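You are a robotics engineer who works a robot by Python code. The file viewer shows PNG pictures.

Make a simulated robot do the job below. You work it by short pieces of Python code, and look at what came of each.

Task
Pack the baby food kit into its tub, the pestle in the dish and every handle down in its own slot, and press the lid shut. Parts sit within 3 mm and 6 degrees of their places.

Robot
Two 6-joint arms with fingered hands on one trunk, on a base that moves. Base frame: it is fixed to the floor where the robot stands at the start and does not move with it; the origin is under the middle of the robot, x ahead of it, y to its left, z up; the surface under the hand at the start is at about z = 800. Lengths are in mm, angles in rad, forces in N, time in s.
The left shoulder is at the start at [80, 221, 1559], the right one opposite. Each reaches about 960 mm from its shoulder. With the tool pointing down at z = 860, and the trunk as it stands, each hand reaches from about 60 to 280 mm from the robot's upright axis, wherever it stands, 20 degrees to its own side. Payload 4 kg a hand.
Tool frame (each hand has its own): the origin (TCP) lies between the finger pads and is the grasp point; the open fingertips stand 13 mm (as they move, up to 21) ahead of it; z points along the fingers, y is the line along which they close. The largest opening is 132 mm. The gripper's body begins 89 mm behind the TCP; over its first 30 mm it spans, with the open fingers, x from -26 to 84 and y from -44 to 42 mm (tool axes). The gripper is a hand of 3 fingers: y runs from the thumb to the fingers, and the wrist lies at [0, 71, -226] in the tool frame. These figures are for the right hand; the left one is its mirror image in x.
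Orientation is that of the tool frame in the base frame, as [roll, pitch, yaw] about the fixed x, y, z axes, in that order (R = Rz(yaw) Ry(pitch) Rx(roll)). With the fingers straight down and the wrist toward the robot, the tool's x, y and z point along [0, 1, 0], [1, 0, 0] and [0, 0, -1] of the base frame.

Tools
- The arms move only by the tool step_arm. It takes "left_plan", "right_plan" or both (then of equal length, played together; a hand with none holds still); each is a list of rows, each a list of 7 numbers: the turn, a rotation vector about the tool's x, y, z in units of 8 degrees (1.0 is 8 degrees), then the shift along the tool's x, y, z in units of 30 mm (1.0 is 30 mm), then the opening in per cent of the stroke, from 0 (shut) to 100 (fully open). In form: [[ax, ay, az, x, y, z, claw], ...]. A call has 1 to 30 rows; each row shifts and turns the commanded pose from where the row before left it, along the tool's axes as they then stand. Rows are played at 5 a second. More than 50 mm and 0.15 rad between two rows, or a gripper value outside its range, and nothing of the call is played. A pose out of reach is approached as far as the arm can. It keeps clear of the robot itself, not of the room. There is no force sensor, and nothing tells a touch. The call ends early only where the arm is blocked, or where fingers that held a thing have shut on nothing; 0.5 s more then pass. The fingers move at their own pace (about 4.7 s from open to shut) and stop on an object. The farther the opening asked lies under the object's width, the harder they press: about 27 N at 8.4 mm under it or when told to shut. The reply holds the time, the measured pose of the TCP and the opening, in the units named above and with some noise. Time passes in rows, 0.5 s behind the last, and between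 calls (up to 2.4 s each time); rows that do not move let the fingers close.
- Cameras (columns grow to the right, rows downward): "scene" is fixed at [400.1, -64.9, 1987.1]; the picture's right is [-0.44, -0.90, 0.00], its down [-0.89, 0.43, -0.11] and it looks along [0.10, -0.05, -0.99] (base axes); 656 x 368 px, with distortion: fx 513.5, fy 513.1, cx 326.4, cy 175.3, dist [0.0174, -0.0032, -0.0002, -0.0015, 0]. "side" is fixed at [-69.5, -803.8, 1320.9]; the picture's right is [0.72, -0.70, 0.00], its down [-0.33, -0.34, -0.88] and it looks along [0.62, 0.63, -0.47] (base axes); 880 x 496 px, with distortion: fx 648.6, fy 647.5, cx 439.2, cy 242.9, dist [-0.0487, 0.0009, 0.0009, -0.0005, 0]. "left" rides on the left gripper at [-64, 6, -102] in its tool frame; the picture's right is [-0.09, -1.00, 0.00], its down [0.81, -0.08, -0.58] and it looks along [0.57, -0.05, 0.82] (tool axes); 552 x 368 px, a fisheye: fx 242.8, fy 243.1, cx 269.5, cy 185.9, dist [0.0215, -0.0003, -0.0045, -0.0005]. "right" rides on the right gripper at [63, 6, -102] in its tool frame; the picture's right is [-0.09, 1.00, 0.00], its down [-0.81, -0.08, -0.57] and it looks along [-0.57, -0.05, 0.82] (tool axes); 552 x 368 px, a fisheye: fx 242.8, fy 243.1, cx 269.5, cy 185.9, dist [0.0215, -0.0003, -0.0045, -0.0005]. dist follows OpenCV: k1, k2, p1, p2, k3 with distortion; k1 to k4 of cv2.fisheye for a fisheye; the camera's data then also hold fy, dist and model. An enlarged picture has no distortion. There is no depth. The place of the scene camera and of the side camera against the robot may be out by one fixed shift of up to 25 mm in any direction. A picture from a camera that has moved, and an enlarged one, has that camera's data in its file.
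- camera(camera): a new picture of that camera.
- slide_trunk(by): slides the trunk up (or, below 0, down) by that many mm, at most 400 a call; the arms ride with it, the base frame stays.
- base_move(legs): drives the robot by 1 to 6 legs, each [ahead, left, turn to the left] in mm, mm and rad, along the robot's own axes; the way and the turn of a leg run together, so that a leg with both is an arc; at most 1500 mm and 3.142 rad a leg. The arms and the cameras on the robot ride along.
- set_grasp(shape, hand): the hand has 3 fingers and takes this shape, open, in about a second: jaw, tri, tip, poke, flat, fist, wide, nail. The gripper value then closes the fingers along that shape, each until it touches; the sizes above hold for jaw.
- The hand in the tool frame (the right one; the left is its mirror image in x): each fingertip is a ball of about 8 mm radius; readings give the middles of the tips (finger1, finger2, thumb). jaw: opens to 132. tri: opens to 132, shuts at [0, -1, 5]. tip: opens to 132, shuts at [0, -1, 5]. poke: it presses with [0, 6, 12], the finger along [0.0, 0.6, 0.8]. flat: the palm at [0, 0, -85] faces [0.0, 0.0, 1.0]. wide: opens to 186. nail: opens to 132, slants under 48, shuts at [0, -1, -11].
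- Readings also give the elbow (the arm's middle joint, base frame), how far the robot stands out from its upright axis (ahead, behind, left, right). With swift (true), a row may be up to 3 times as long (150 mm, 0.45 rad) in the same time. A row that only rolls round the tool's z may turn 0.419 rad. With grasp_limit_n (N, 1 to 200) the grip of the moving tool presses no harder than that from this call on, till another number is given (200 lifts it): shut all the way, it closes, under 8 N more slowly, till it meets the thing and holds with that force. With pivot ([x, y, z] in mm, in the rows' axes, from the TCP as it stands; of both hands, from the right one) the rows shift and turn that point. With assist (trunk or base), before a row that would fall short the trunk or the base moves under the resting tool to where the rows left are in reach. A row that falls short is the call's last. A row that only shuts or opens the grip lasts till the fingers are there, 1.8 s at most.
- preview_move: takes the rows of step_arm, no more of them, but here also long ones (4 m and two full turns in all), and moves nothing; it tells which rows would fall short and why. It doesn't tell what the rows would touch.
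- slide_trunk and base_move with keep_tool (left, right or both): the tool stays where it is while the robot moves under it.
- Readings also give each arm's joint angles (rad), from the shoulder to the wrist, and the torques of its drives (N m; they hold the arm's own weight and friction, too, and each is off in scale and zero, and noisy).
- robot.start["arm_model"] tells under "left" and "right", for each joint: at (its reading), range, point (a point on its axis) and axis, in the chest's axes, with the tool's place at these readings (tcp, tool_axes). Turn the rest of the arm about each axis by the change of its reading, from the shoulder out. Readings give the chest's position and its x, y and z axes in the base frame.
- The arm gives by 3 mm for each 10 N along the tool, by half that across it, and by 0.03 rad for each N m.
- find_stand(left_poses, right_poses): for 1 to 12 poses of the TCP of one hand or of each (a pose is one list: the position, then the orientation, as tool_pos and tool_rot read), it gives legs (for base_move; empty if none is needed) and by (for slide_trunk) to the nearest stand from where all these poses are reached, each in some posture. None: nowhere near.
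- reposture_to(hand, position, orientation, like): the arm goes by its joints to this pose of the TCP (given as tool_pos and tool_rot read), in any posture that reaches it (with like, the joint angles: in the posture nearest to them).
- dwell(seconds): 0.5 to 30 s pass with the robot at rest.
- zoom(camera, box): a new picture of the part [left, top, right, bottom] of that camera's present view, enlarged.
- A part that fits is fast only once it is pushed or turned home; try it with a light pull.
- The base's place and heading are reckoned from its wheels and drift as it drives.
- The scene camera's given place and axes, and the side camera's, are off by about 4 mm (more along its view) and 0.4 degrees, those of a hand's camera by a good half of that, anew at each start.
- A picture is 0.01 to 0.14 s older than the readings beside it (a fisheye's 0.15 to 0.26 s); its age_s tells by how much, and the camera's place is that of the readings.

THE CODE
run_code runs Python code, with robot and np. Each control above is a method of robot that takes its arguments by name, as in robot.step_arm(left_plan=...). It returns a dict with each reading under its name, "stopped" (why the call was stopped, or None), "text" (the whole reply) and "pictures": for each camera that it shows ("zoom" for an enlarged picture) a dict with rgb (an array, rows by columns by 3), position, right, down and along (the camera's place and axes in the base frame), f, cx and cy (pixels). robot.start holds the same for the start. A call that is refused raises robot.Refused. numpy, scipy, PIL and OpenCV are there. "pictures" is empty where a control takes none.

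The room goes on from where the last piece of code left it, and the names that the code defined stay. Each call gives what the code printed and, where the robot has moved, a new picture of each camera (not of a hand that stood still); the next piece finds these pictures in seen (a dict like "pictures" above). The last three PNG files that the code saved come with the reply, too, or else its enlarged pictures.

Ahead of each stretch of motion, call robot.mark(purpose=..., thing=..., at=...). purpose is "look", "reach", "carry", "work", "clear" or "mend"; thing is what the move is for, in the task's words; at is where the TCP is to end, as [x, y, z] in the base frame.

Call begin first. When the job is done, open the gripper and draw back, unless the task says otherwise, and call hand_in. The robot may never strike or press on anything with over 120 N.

Request:
begin()

```text
The code runs in /workdir/runs/start0.
time_s: 0.0
left_tool_pos: [599.7, 9.9, 986.1]
left_tool_rot: [-3.141, -0.001, 1.57]
left_gripper_width: 131.9
left_shape: jaw
left_fingertips: [[-12.3, 73.9, 4.6], [12.0, 74.0, 4.8], [-0.7, -75.0, 3.2]]
left_joint angles: [-0.346, 0.817, 0.0, 0.524, 0.241, -1.995, 0.37]
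left_joint torques: [1.15, 20.82, -0.66, 6.42, 0.11, -0.8, -0.05]
left_elbow: [362.5, 120.4, 1329.5]
right_tool_pos: [600.1, -220.8, 943.1]
right_tool_rot: [-3.139, 0.0, 1.571]
right_gripper_width: 132.0
right_shape: jaw
right_fingertips: [[12.4, 74.0, 5.3], [-11.6, 73.7, 5.1], [0.2, -75.4, 4.0]]
right_joint angles: [0.0, 0.675, 0.0, 0.653, 0.0, -2.025, 0.0]
right_joint torques: [-0.11, 18.63, 1.8, 4.2, 0.17, -0.7, -0.08]
right_elbow: [341.7, -221.9, 1287.4]
trunk travel left (down, up): [-811.0, 29.0]
robot x, y, heading: [-1.8, -1.4, -0.002]
stands out: [734.0, 290.0, 312.0, 294.0]
chest position: [5.1, -0.7, 1558.6]
chest axes: [[1.0, 0.0, -0.0036], [0.0, 1.0, 0.0006], [0.0036, -0.0006, 1.0]]
at 0 s; pictures: scene, right, left, side
```

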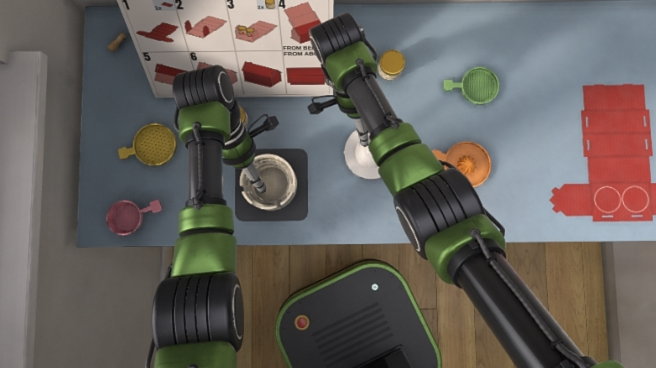

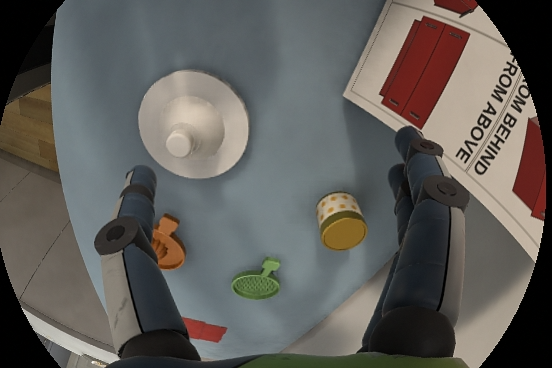

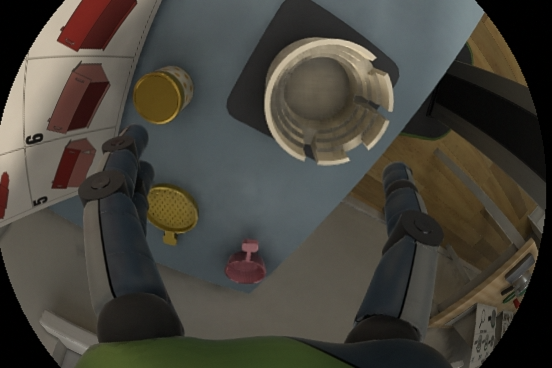

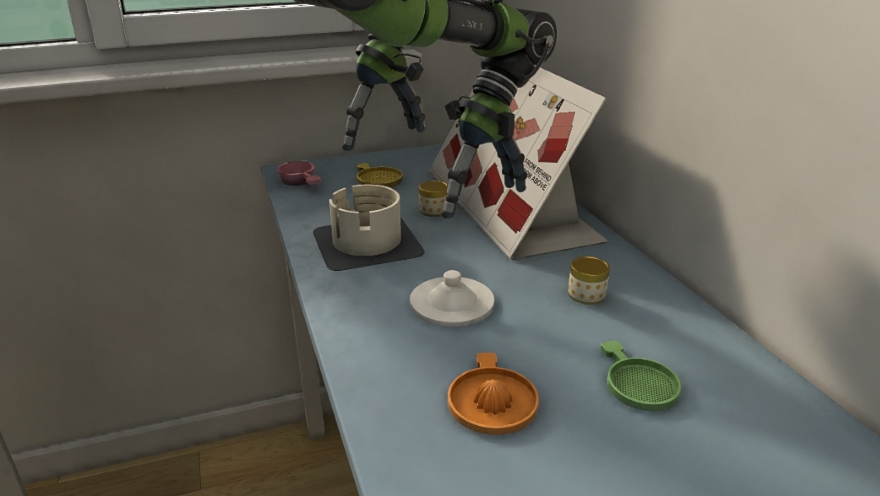

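```python
import numpy as np, cv2
from PIL import Image
print(robot.start.keys())
print(robot.start['arm_model'])
for k,v in robot.start['pictures'].items():
    print(k,{a:b for a,b in v.items() if a!='rgb'})
def zoom(cam,box,name=None):
    r=robot.zoom(camera=cam,box=box)
    p=r['pictures']['zoom']
    if name: Image.fromarray(p['rgb']).save(name+'.png')
    return p
z1=zoom('scene',[220,135,320,235],'z1')
print({a:b for a,b in z1.items() if a!='rgb'},z1['rgb'].shape)
z2=zoom('side',[305,170,435,275],'z2')
z3=zoom('left',[250,20,410,180],'z3')
```

```text
dict_keys(['stopped', 'text', 'time_s', 'left_tool_pos', 'left_tool_rot', 'left_gripper_width', 'left_shape', 'left_fingertips', 'left_joint angles', 'left_joint torques', 'left_elbow', 'right_tool_pos', 'right_tool_rot', 'right_gripper_width', 'right_shape', 'right_fingertips', 'right_joint angles', 'right_joint torques', 'right_elbow', 'trunk travel left (down, up)', 'robot x, y, heading', 'stands out', 'chest position', 'chest axes', 'pictures', 'arm_model'])
{'left': {'at': [-0.34575, 0.81594, 0.0, 0.52308, 0.24033, -1.99404, 0.36984], 'range': [[-1.8675, 1.8675], [-1.15192, 2.16421], [0.0, 0.0], [0.03491, 2.56563], [-2.86234, 2.86234], [-2.00713, 2.00713], [-3.00197, 3.00197]], 'point': [[74.0, 221.8, 103.9], [74.3, 221.8, 0.3], [151.7, 194.0, -76.5], [356.6, 120.2, -227.9], [448.9, 87.1, -289.6], [662.0, 10.3, -342.2], [617.3, 10.3, -396.1]], 'axis': [[-0.0036, 0.0006, 1.0], [-0.3389, -0.9408, -0.0007], [0.0, 0.0, 0.0], [-0.3389, -0.9408, -0.0007], [-0.9165, 0.33, 0.226], [-0.2787, -0.9321, 0.2312], [0.6381, 0.0002, 0.7699]], 'slides': [False, False, False, False, False, False, False], 'tcp': [592.7, 10.2, -568.2], 'tool_axes': [[0.0004, 1.0, -0.0006], [1.0, -0.0004, 0.006], [0.006, -0.0006, -1.0]]}, 'right':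 {'at': [0.0, 0.67544, 0.0, 0.65275, 0.0, -2.02388, 0.00017], 'range': [[-1.8675, 1.8675], [-1.15192, 2.16421], [0.0, 0.0], [0.03491, 2.56563], [-2.86234, 2.86234], [-2.00713, 2.00713], [-3.00197, 3.00197]], 'point': [[74.0, -219.8, 104.2], [74.3, -219.9, 0.5], [145.0, -219.9, -87.0], [339.4, -220.0, -267.4], [436.7, -220.1, -330.2], [662.7, -220.1, -385.3], [618.0, -220.1, -439.2]], 'axis': [[0.0036, -0.0006, -1.0], [0.0, -1.0, 0.0006], [0.0, 0.0, 0.0], [0.0, -1.0, 0.0006], [0.9716, -0.0001, -0.2367], [0.0, -1.0, 0.0006], [-0.6381, -0.0005, -0.7699]], 'slides': [False, False, False, False, False, False, False], 'tcp': [593.4, -220.3, -611.3], 'tool_axes': [[0.0001, 1.0, -0.0007], [1.0, -0.0001, 0.0061], [0.0061, -0.0007, -1.0]]}}
scene {'position': array([ 400.1,  -64.9, 1987.1]), 'right': array([-0.4363, -0.8998,  0.    ]), 'down': array([-0.8946,  0.4337, -0.1076]), 'along': array([ 0.0969, -0.047 , -0.9942]), 'f': 513.5, 'cx': 326.4, 'cy': 175.3, 'fy': 513.1, 'dist': array([ 0.0174, -0.0032, -0.0002, -0.0015,  0.    ]), 'model': 'radial', 'age_s': 0.096}
right {'position': array([ 605.7, -158.6, 1045. ]), 'right': array([ 0.9956, -0.0933, -0.001 ]), 'down': array([-0.0758, -0.8155,  0.5739]), 'along': array([-0.0544, -0.5713, -0.819 ]), 'f': 242.8, 'cx': 269.5, 'cy': 185.9, 'fy': 243.1, 'dist': array([ 0.0215, -0.0003, -0.0045, -0.0005]), 'model': 'fisheye', 'age_s': 0.195}
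left {'position': array([ 604.9,  -55.5, 1088.4]), 'right': array([-0.9958, -0.0907,  0.0024]), 'down': array([-0.0728,  0.8141,  0.576 ]), 'along': array([-0.0541,  0.5735, -0.8174]), 'f': 242.8, 'cx': 269.5, 'cy': 185.9, 'fy': 243.1, 'dist': array([ 0.0215, -0.0003, -0.0045, -0.0005]), 'model': 'fisheye', 'age_s': 0.191}
side {'position': array([ -69.5, -803.8, 1320.9]), 'right': array([ 0.7164, -0.6977,  0.    ]), 'down': array([-0.3276, -0.3364, -0.8829]), 'along': array([ 0.616 ,  0.6325, -0.4696]), 'f': 648.6, 'cx': 439.2, 'cy': 242.9, 'fy': 647.5, 'dist': array([-0.0487,  0.0009,  0.0009, -0.0005,  0.    ]), 'model': 'radial', 'age_s': 0.103}
{'position': array([ 400.1,  -64.9, 1987.1]), 'right': array([-0.4363, -0.8998,  0.    ]), 'down': array([-0.8946,  0.4337, -0.1076]), 'along': array([ 0.0969, -0.047 , -0.9942]), 'f': 1914.8, 'cx': 537.8, 'cy': 150.2, 'age_s': 0.096} (373, 656, 3)
at 0 s; pictures: z1.png, z2.png, z3.png
```

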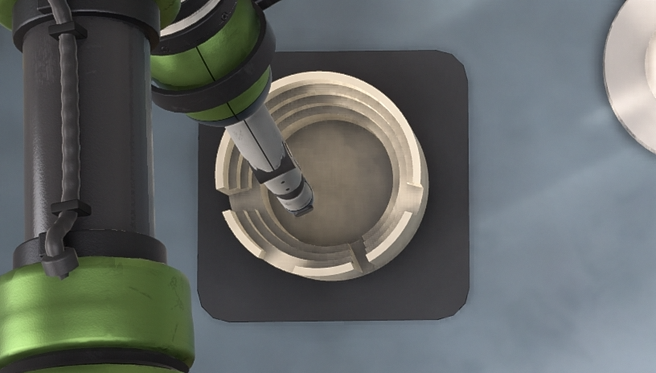

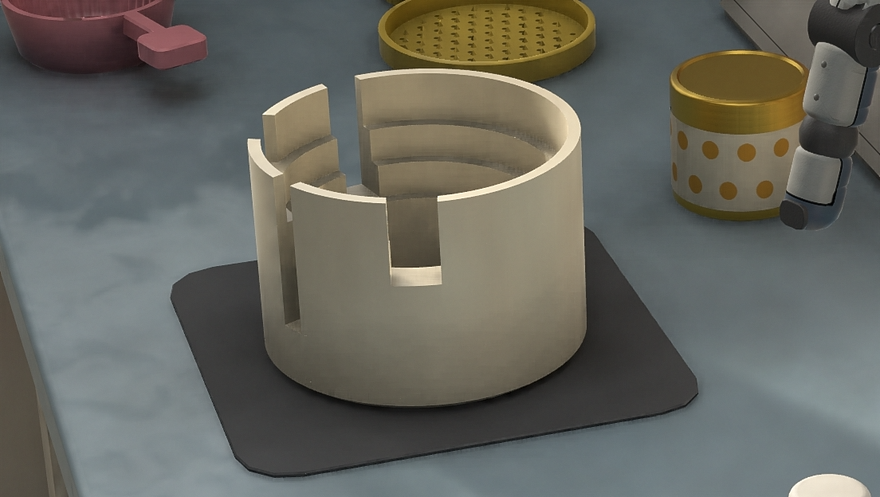

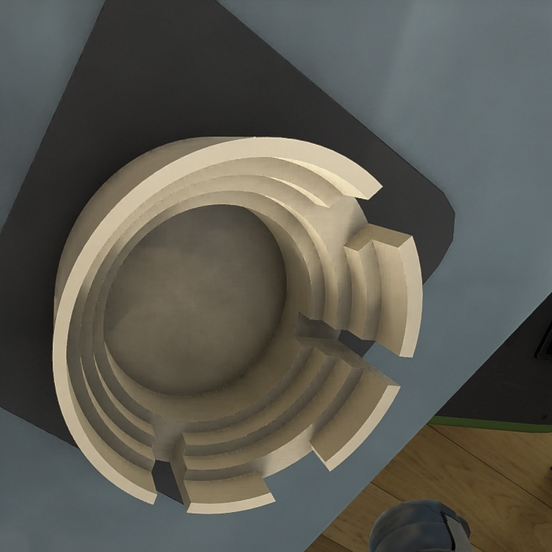

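```python
za=zoom('scene',[85,180,185,245],'z1')
zb=zoom('scene',[95,115,195,175],'z2')
zc=zoom('scene',[80,15,170,70],'z3')
```

```text
at 0 s; pictures: z1.png, z2.png, z3.png
```

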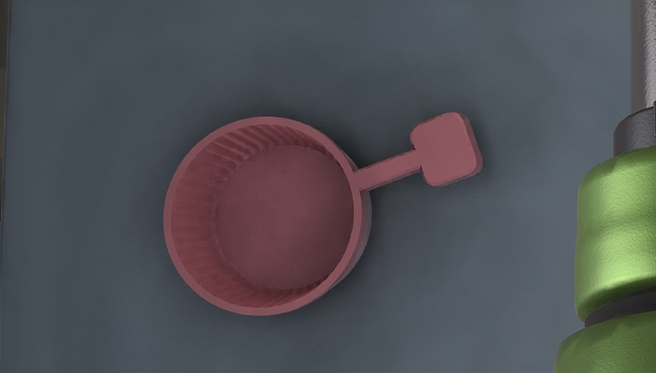

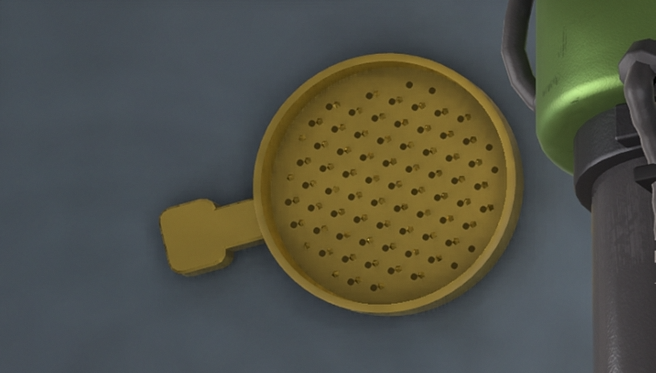

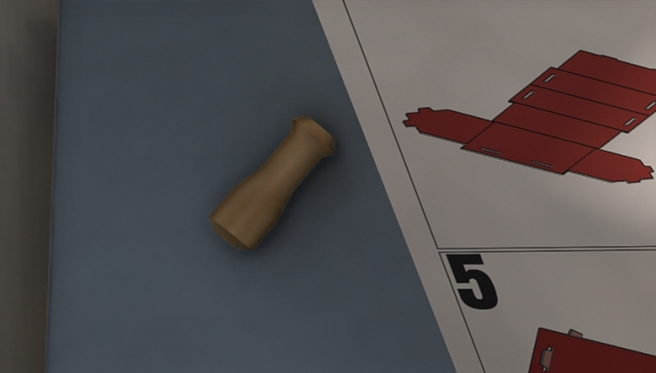

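```python
zd=zoom('side',[430,340,555,440],'z1')
ze=zoom('side',[585,330,700,420],'z2')
zf=zoom('side',[395,260,510,335],'z3')
```

```text
at 0 s; pictures: z1.png, z2.png, z3.png
```

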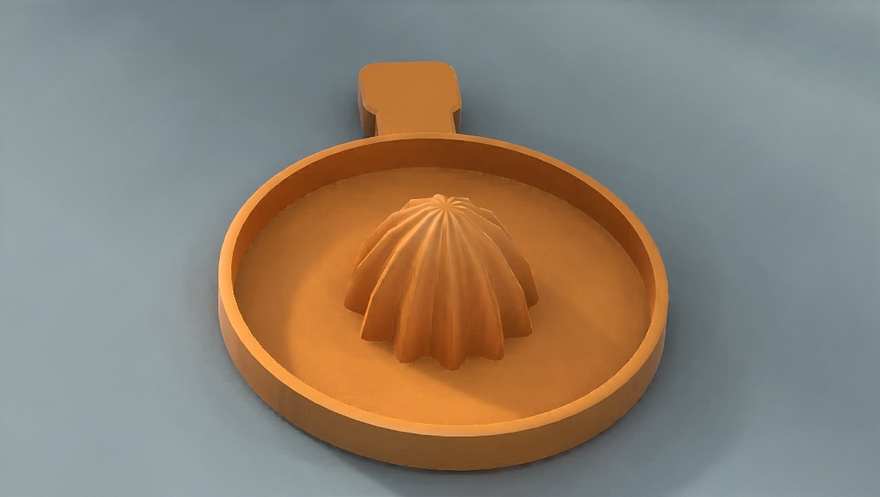

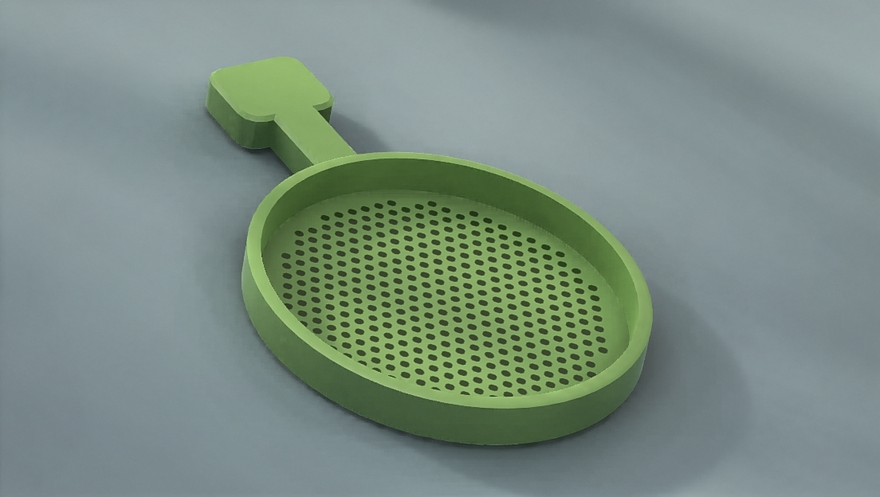

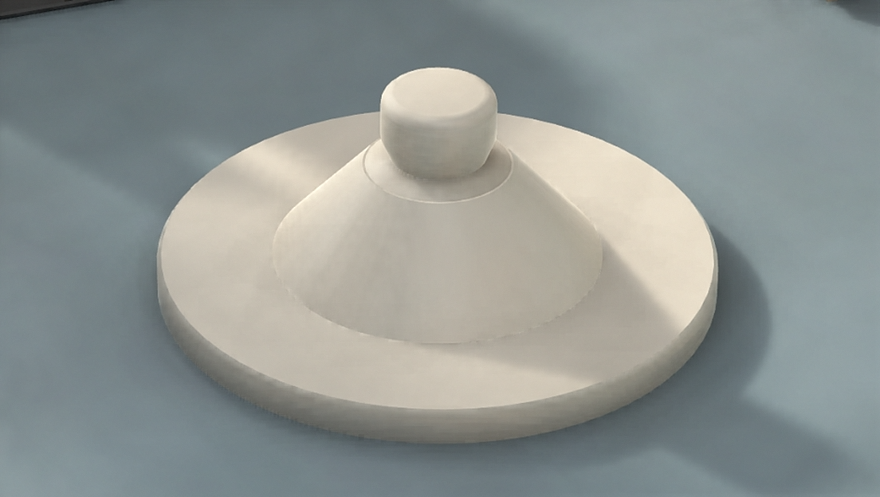

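```python
zg=zoom('side',[265,140,410,200],'z1')
zh=zoom('left',[210,225,285,295],'z2')
zi=zoom('left',[135,175,210,250],'z3')
```

```text
at 0 s; pictures: z1.png, z2.png, z3.png
```

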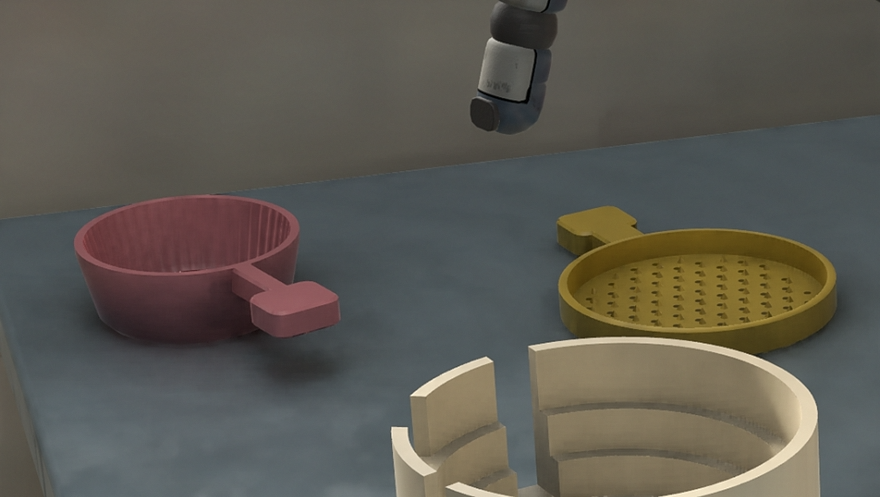

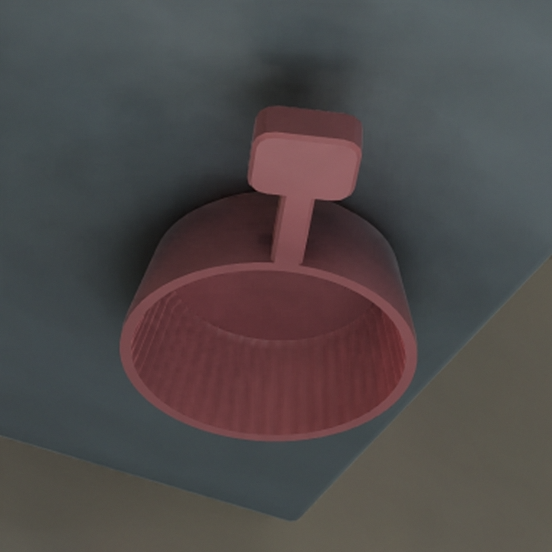

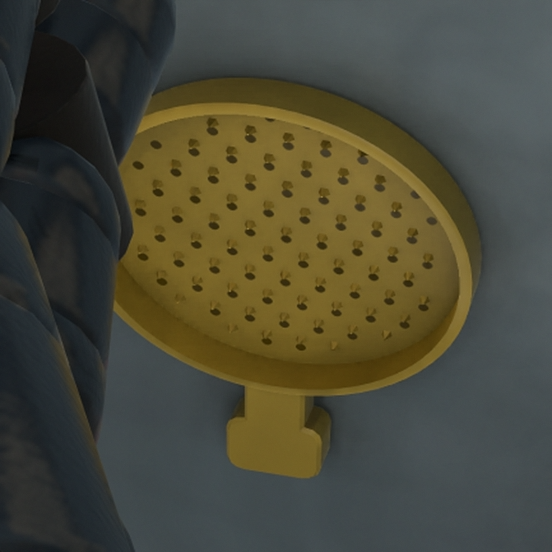

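```python
from scipy.spatial.transform import Rotation as Rot
from scipy.optimize import least_squares
def camR(p):
    R=np.array([p['right'],p['down'],p['along']],float).T
    u,s,vt=np.linalg.svd(R); return u@vt
def Kof(p): return np.array([[p['f'],0,p['cx']],[0,p.get('fy',p['f']),p['cy']],[0,0,1]],float)
def rays(p,uv):
    uv=np.array(uv,float).reshape(-1,1,2)
    m=p.get('model')
    if m=='fisheye': n=cv2.fisheye.undistortPoints(uv,Kof(p),np.array(p['dist'],float))
    elif m=='radial': n=cv2.undistortPoints(uv,Kof(p),np.array(p['dist'],float))
    else: n=cv2.undistortPoints(uv,Kof(p),None)
    n=n.reshape(-1,2); d=np.c_[n,np.ones(len(n))]@camR(p).T
    return d/np.linalg.norm(d,axis=1)[:,None]
def onz(p,uv,z):
    d=rays(p,uv); o=np.array(p['position'],float)
    return np.squeeze(o+d*((z-o[2])/d[:,2])[:,None])
def proj(p,X):
    X=np.array(X,float).reshape(-1,3); c=(X-np.array(p['position']))@camR(p)
    m=p.get('model')
    if m=='fisheye':
        r=np.hypot(c[:,0],c[:,1]); th=np.arctan2(r,c[:,2]); k=p['dist']
        td=th*(1+k[0]*th**2+k[1]*th**4+k[2]*th**6+k[3]*th**8)
        n=c[:,:2]*(td/np.maximum(r,1e-9))[:,None]
    else:
        n=c[:,:2]/c[:,2:3]
        if m=='radial':
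            k=p['dist']; x,y=n[:,0],n[:,1]; r2=x*x+y*y; s=1+k[0]*r2+k[1]*r2**2+k[4]*r2**3
            n=np.c_[x*s+2*k[2]*x*y+k[3]*(r2+2*x*x), y*s+k[2]*(r2+2*y*y)+2*k[3]*x*y]
    return np.c_[n[:,0]*p['f']+p['cx'],n[:,1]*p.get('fy',p['f'])+p['cy']]
def tri(obs):
    A=np.zeros((3,3)); b=np.zeros(3); L=[]
    for p,uv in obs:
        d=rays(p,uv)[0]; o=np.array(p['position'],float); M=np.eye(3)-np.outer(d,d); A+=M; b+=M@o; L.append((M,o))
    X=np.linalg.solve(A,b)
    return X,[round(float(np.linalg.norm(M@(X-o))),1) for M,o in L]
np.set_printoptions(precision=1,suppress=True)
print('dish',onz(za,[263,215],830),onz(za,[443,148],830))
print('grater',onz(zb,[385,183],812),onz(zb,[192,235],812))
print('pestle',onz(zc,[230,233],812),onz(zc,[315,135],812))
print('juicer',onz(zd,[443,284],812),onz(zd,[410,84],812))
print('sieve',onz(ze,[450,280],812),onz(ze,[270,87],812))
print('lid',onz(zf,[438,260],808))
print('tub',onz(z1,[320,176],880),onz(z2,[415,135],880),onz(z3,[238,325],880))
# tub slot corners
print(tri([(z2,[438,202]),(z3,[383,187]),(z1,[420,185])]))
print(tri([(z2,[386,203]),(z3,[414,236]),(z1,[411,213])]))
print(tri([(z2,[356,77]),(z3,[154,504])]))
print('dish handle',tri([(za,[443,148]),(zg,[295,297]),(zh,[304,166])]))
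print('grater handle',tri([(zb,[192,235]),(zg,[596,218]),(zi,[274,448])]))
```

```text
dish [625.  329.9 830. ] [618.2 256.  830. ]
grater [752.4 205.6 812. ] [765.8 278.1 812. ]
pestle [1004.2  206.1  812. ] [1023.8  165.3  812. ]
juicer [ 377.2 -434.8  812. ] [ 427.4 -379.1  812. ]
sieve [ 528.4 -543.1  812. ] [ 560.3 -477.3  812. ]
lid [ 495.5 -250.8  808. ]
tub [549.6   3.2 880. ] [530.1 -10.2 880. ] [543.5 -10.4 880. ]
(array([513.3, -48.7, 875.4]), [4.1, 4.8, 7.0])
(array([499.9, -37.2, 876.1]), [4.5, 5.4, 7.8])
(array([557.9,  61.6, 872.4]), [0.6, 0.6])
dish handle (array([612.6, 262.3, 816.9]), [8.5, 4.8, 4.9])
grater handle (array([763. , 287.1, 798. ]), [8.6, 6.4, 3.6])
at 0 s; pictures: none, as the robot has not moved
```

```python
T_sc=zoom('scene',[235,150,302,215],'z1')
T_si=zoom('side',[325,178,410,260],'z2')
T_le=zoom('left',[258,30,400,172],'z3')
```

```text
at 0 s; pictures: z1.png, z2.png, z3.png
```

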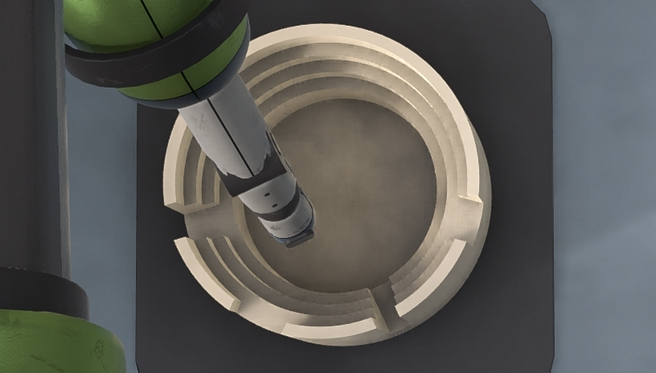

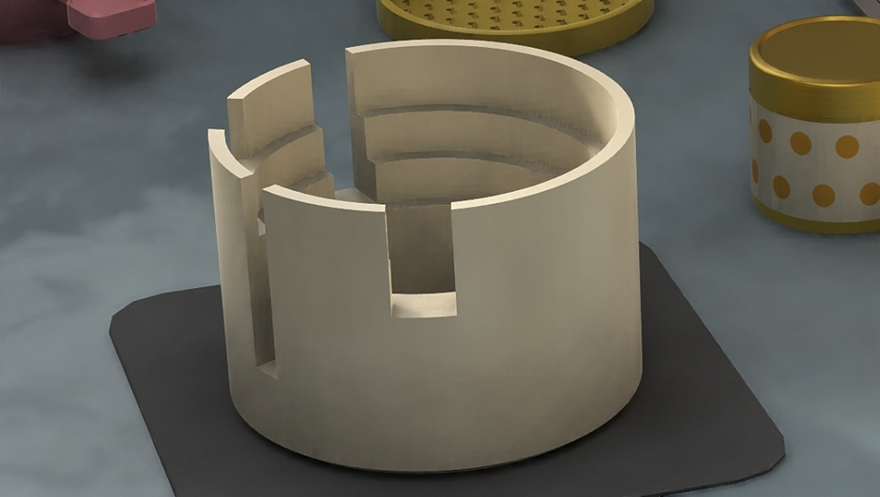

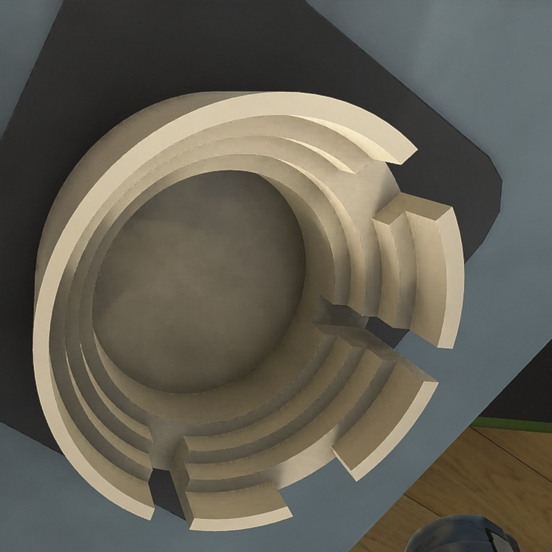

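```python
L_ri=zoom('right',[130,60,258,188],'z1')
J_ri=zoom('right',[135,205,205,275],'z2')
S_ri=zoom('right',[222,245,292,315],'z3')
```

```text
at 0 s; pictures: z1.png, z2.png, z3.png
```

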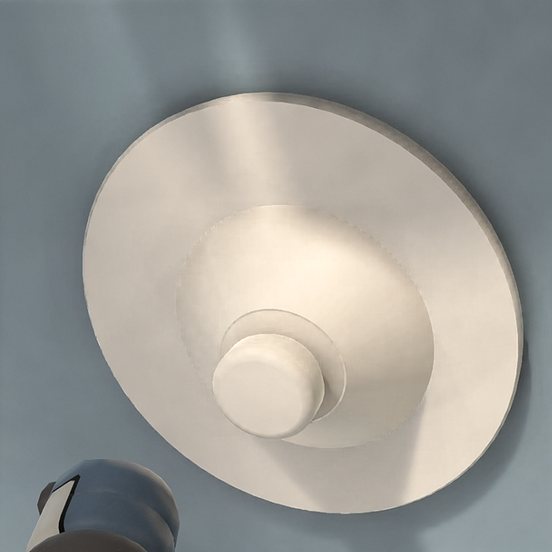

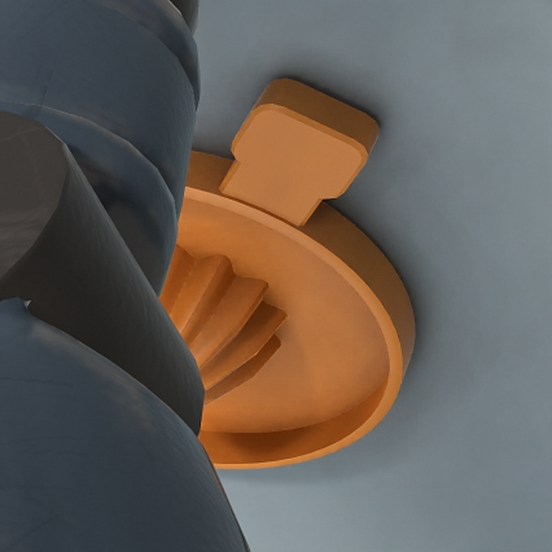

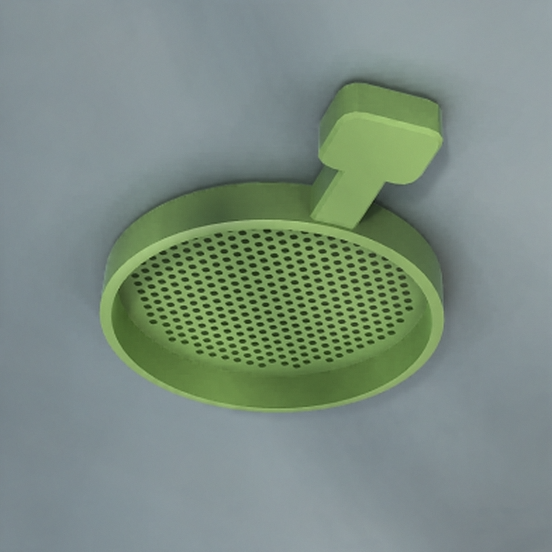

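```python
L_sc=zoom('scene',[335,120,400,185],'z1')
J_sc=zoom('scene',[425,132,500,194],'z2')
S_sc=zoom('scene',[438,55,505,117],'z3')
```

```text
at 0 s; pictures: z1.png, z2.png, z3.png
```

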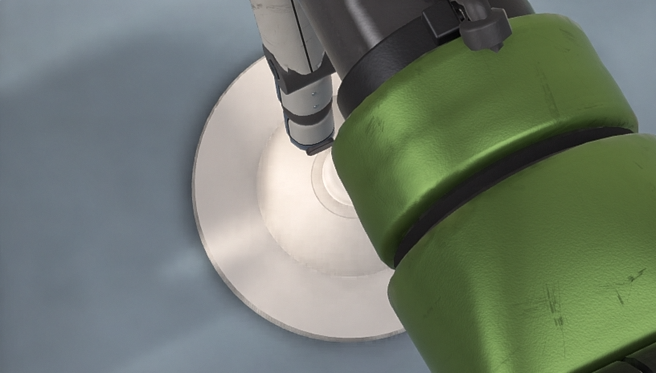

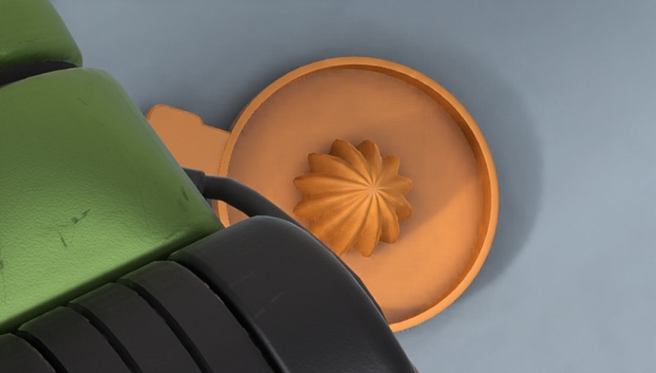

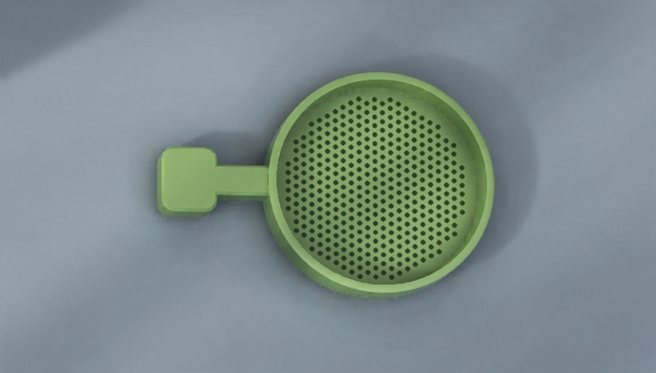

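```python
from scipy.ndimage import map_coordinates, gaussian_filter
def edge_search(p,pts,nrm,w=3.0,sig=0.8):
    im=np.stack([gaussian_filter(p['rgb'][...,c].astype(float),sig) for c in range(3)],-1)
    s=np.arange(-w,w+.01,0.25)
    P=pts[:,None,:]+s[None,:,None]*nrm[:,None,:]
    g=0
    for c in range(3):
        a=map_coordinates(im[...,c],[P[...,1]+.5*nrm[:,None,1],P[...,0]+.5*nrm[:,None,0]],order=1,mode='nearest')
        b=map_coordinates(im[...,c],[P[...,1]-.5*nrm[:,None,1],P[...,0]-.5*nrm[:,None,0]],order=1,mode='nearest')
        g=g+(a-b)**2
    g=np.sqrt(g); i=g.argmax(1); H,W=im.shape[:2]
    q=P[np.arange(len(pts)),i]
    ok=(i>0)&(i<len(s)-1)&(g.max(1)>2.5)&(q[:,0]>2)&(q[:,0]<W-3)&(q[:,1]>2)&(q[:,1]<H-3)
    return q,ok,s[i]
def ellpts(e,n=180):
    (cx,cy),(a,b),an=e; t=np.linspace(0,2*np.pi,n,endpoint=False); an=np.radians(an)
    R=np.array([[np.cos(an),-np.sin(an)],[np.sin(an),np.cos(an)]])
    pts=np.c_[a/2*np.cos(t),b/2*np.sin(t)]@R.T+[cx,cy]
    nr=np.c_[b*np.cos(t),a*np.sin(t)]@R.T; nr/=np.linalg.norm(nr,axis=1)[:,None]
    return pts,nr
def rim(p,clicks,w=3):
    e=cv2.fitEllipse(np.array(clicks,np.float32))
    for ww in (w,2.5,2,1.5):
        pts,nr=ellpts(e); q,ok,s=edge_search(p,pts,nr,ww)
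        e=cv2.fitEllipse(q[ok].astype(np.float32))
    pts,nr=ellpts(e); q,ok,s=edge_search(p,pts,nr,1.5)
    return q[ok&(abs(s)<1.01)]
def draw(p,sets,name=None,sc=1):
    im=cv2.resize(np.ascontiguousarray(p['rgb']),None,fx=sc,fy=sc,interpolation=cv2.INTER_CUBIC)
    cols=[(255,0,0),(0,255,0),(0,80,255),(255,0,255),(0,255,255),(255,255,0)]
    for k,S in enumerate(sets):
        for u,v in np.array(S).reshape(-1,2):
            if abs(u)<5000 and abs(v)<5000: cv2.circle(im,(int(round((u+.5)*sc-.5)),int(round((v+.5)*sc-.5))),1 if sc>1 else 0,cols[k%6],-1)
    if name: Image.fromarray(im).save(name+'.png')
    return im
def sheet(ims,name,nc=2):
    H=max(i.shape[0] for i in ims); W=max(i.shape[1] for i in ims); nr=(len(ims)+nc-1)//nc
    S=np.zeros((H*nr,W*nc,3),np.uint8)
    for k,i in enumerate(ims): S[k//nc*H:k//nc*H+i.shape[0],k%nc*W:k%nc*W+i.shape[1]]=i
    Image.fromarray(S).save(name+'.png')
C=[('tub','scene',T_sc,[(164,200),(180,112),(320,23),(400,43),(481,190),(450,297),(320,339),(200,283)]),
('tub','side',T_si,[(209,135),(240,176),(300,198),(385,211),(452,209),(560,186),(635,115),(560,53),(440,39),(347,49),(260,75)]),
('tub','left',T_le,[(417,149),(290,92),(150,142),(60,252),(33,350),(80,473),(150,519),(240,529),(356,481),(437,382),(464,285),(452,207)]),
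('dish','scene',za,[(164,218),(264,117),(363,212),(262,315),(193,146),(333,286)]),
('dish','side',zg,[(75,243),(190,196),(299,226),(170,277),(120,205),(270,255),(110,271)]),
('dish','left',zh,[(120,345),(265,262),(417,362),(275,441),(170,284),(380,414),(160,408)]),
('grater','scene',zb,[(253,190),(387,53),(516,180),(385,312),(292,92),(478,275)]),
('grater','side',zg,[(558,284),(700,229),(836,274),(690,329),(600,247),(800,310),(600,319)]),
('grater','left',zi,[(225,103),(140,122),(350,130),(472,272),(320,395),(200,369),(118,306),(430,360)]),
('sieve','scene',S_sc,[(268,183),(381,72),(494,183),(381,293),(301,104),(461,262)]),
('sieve','side',ze,[(247,245),(390,152),(652,315),(510,408),(300,177),(550,194),(340,363)]),
('sieve','right',S_ri,[(99,310),(270,219),(444,318),(270,412),(150,244),(400,380),(150,381)]),
('juicer','scene',J_sc,[(219,180),(355,57),(498,195),(395,331),(260,94),(457,97),(458,293)]),
('juicer','side',zd,[(219,275),(440,133),(668,290),(445,436),(290,170),(600,176),(290,393),(600,395)]),
('lid','side',zf,[(159,245),(438,409),(716,248),(300,126),(580,130),(240,361),(640,359)]),
('lid','right',L_ri,[(83,265),(255,101),(521,340),(355,513),(150,137),(420,166),(170,446),(470,467)]),
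]
E=[(n,c,p,rim(p,k)) for n,c,p,k in C]
print([(n,c,len(q)) for n,c,p,q in E])
ims=[draw(p,[q]) for n,c,p,q in E]
def dd(p,q):
    im=np.ascontiguousarray(p['rgb']).copy()
    for u,v in q: cv2.circle(im,(int(round(u)),int(round(v))),1,(0,0,255),-1)
    return im
ims=[dd(p,q) for n,c,p,q in E]
sheet(ims[:6],'z1');sheet(ims[6:12],'z2');sheet(ims[12:],'z3')
```

```text
[('tub', 'scene', 98), ('tub', 'side', 148), ('tub', 'left', 152), ('dish', 'scene', 170), ('dish', 'side', 176), ('dish', 'left', 175), ('grater', 'scene', 177), ('grater', 'side', 159), ('grater', 'left', 120), ('sieve', 'scene', 180), ('sieve', 'side', 178), ('sieve', 'right', 180), ('juicer', 'scene', 129), ('juicer', 'side', 178), ('lid', 'side', 154), ('lid', 'right', 154)]
at 0 s; pictures: z1.png, z2.png, z3.png
```

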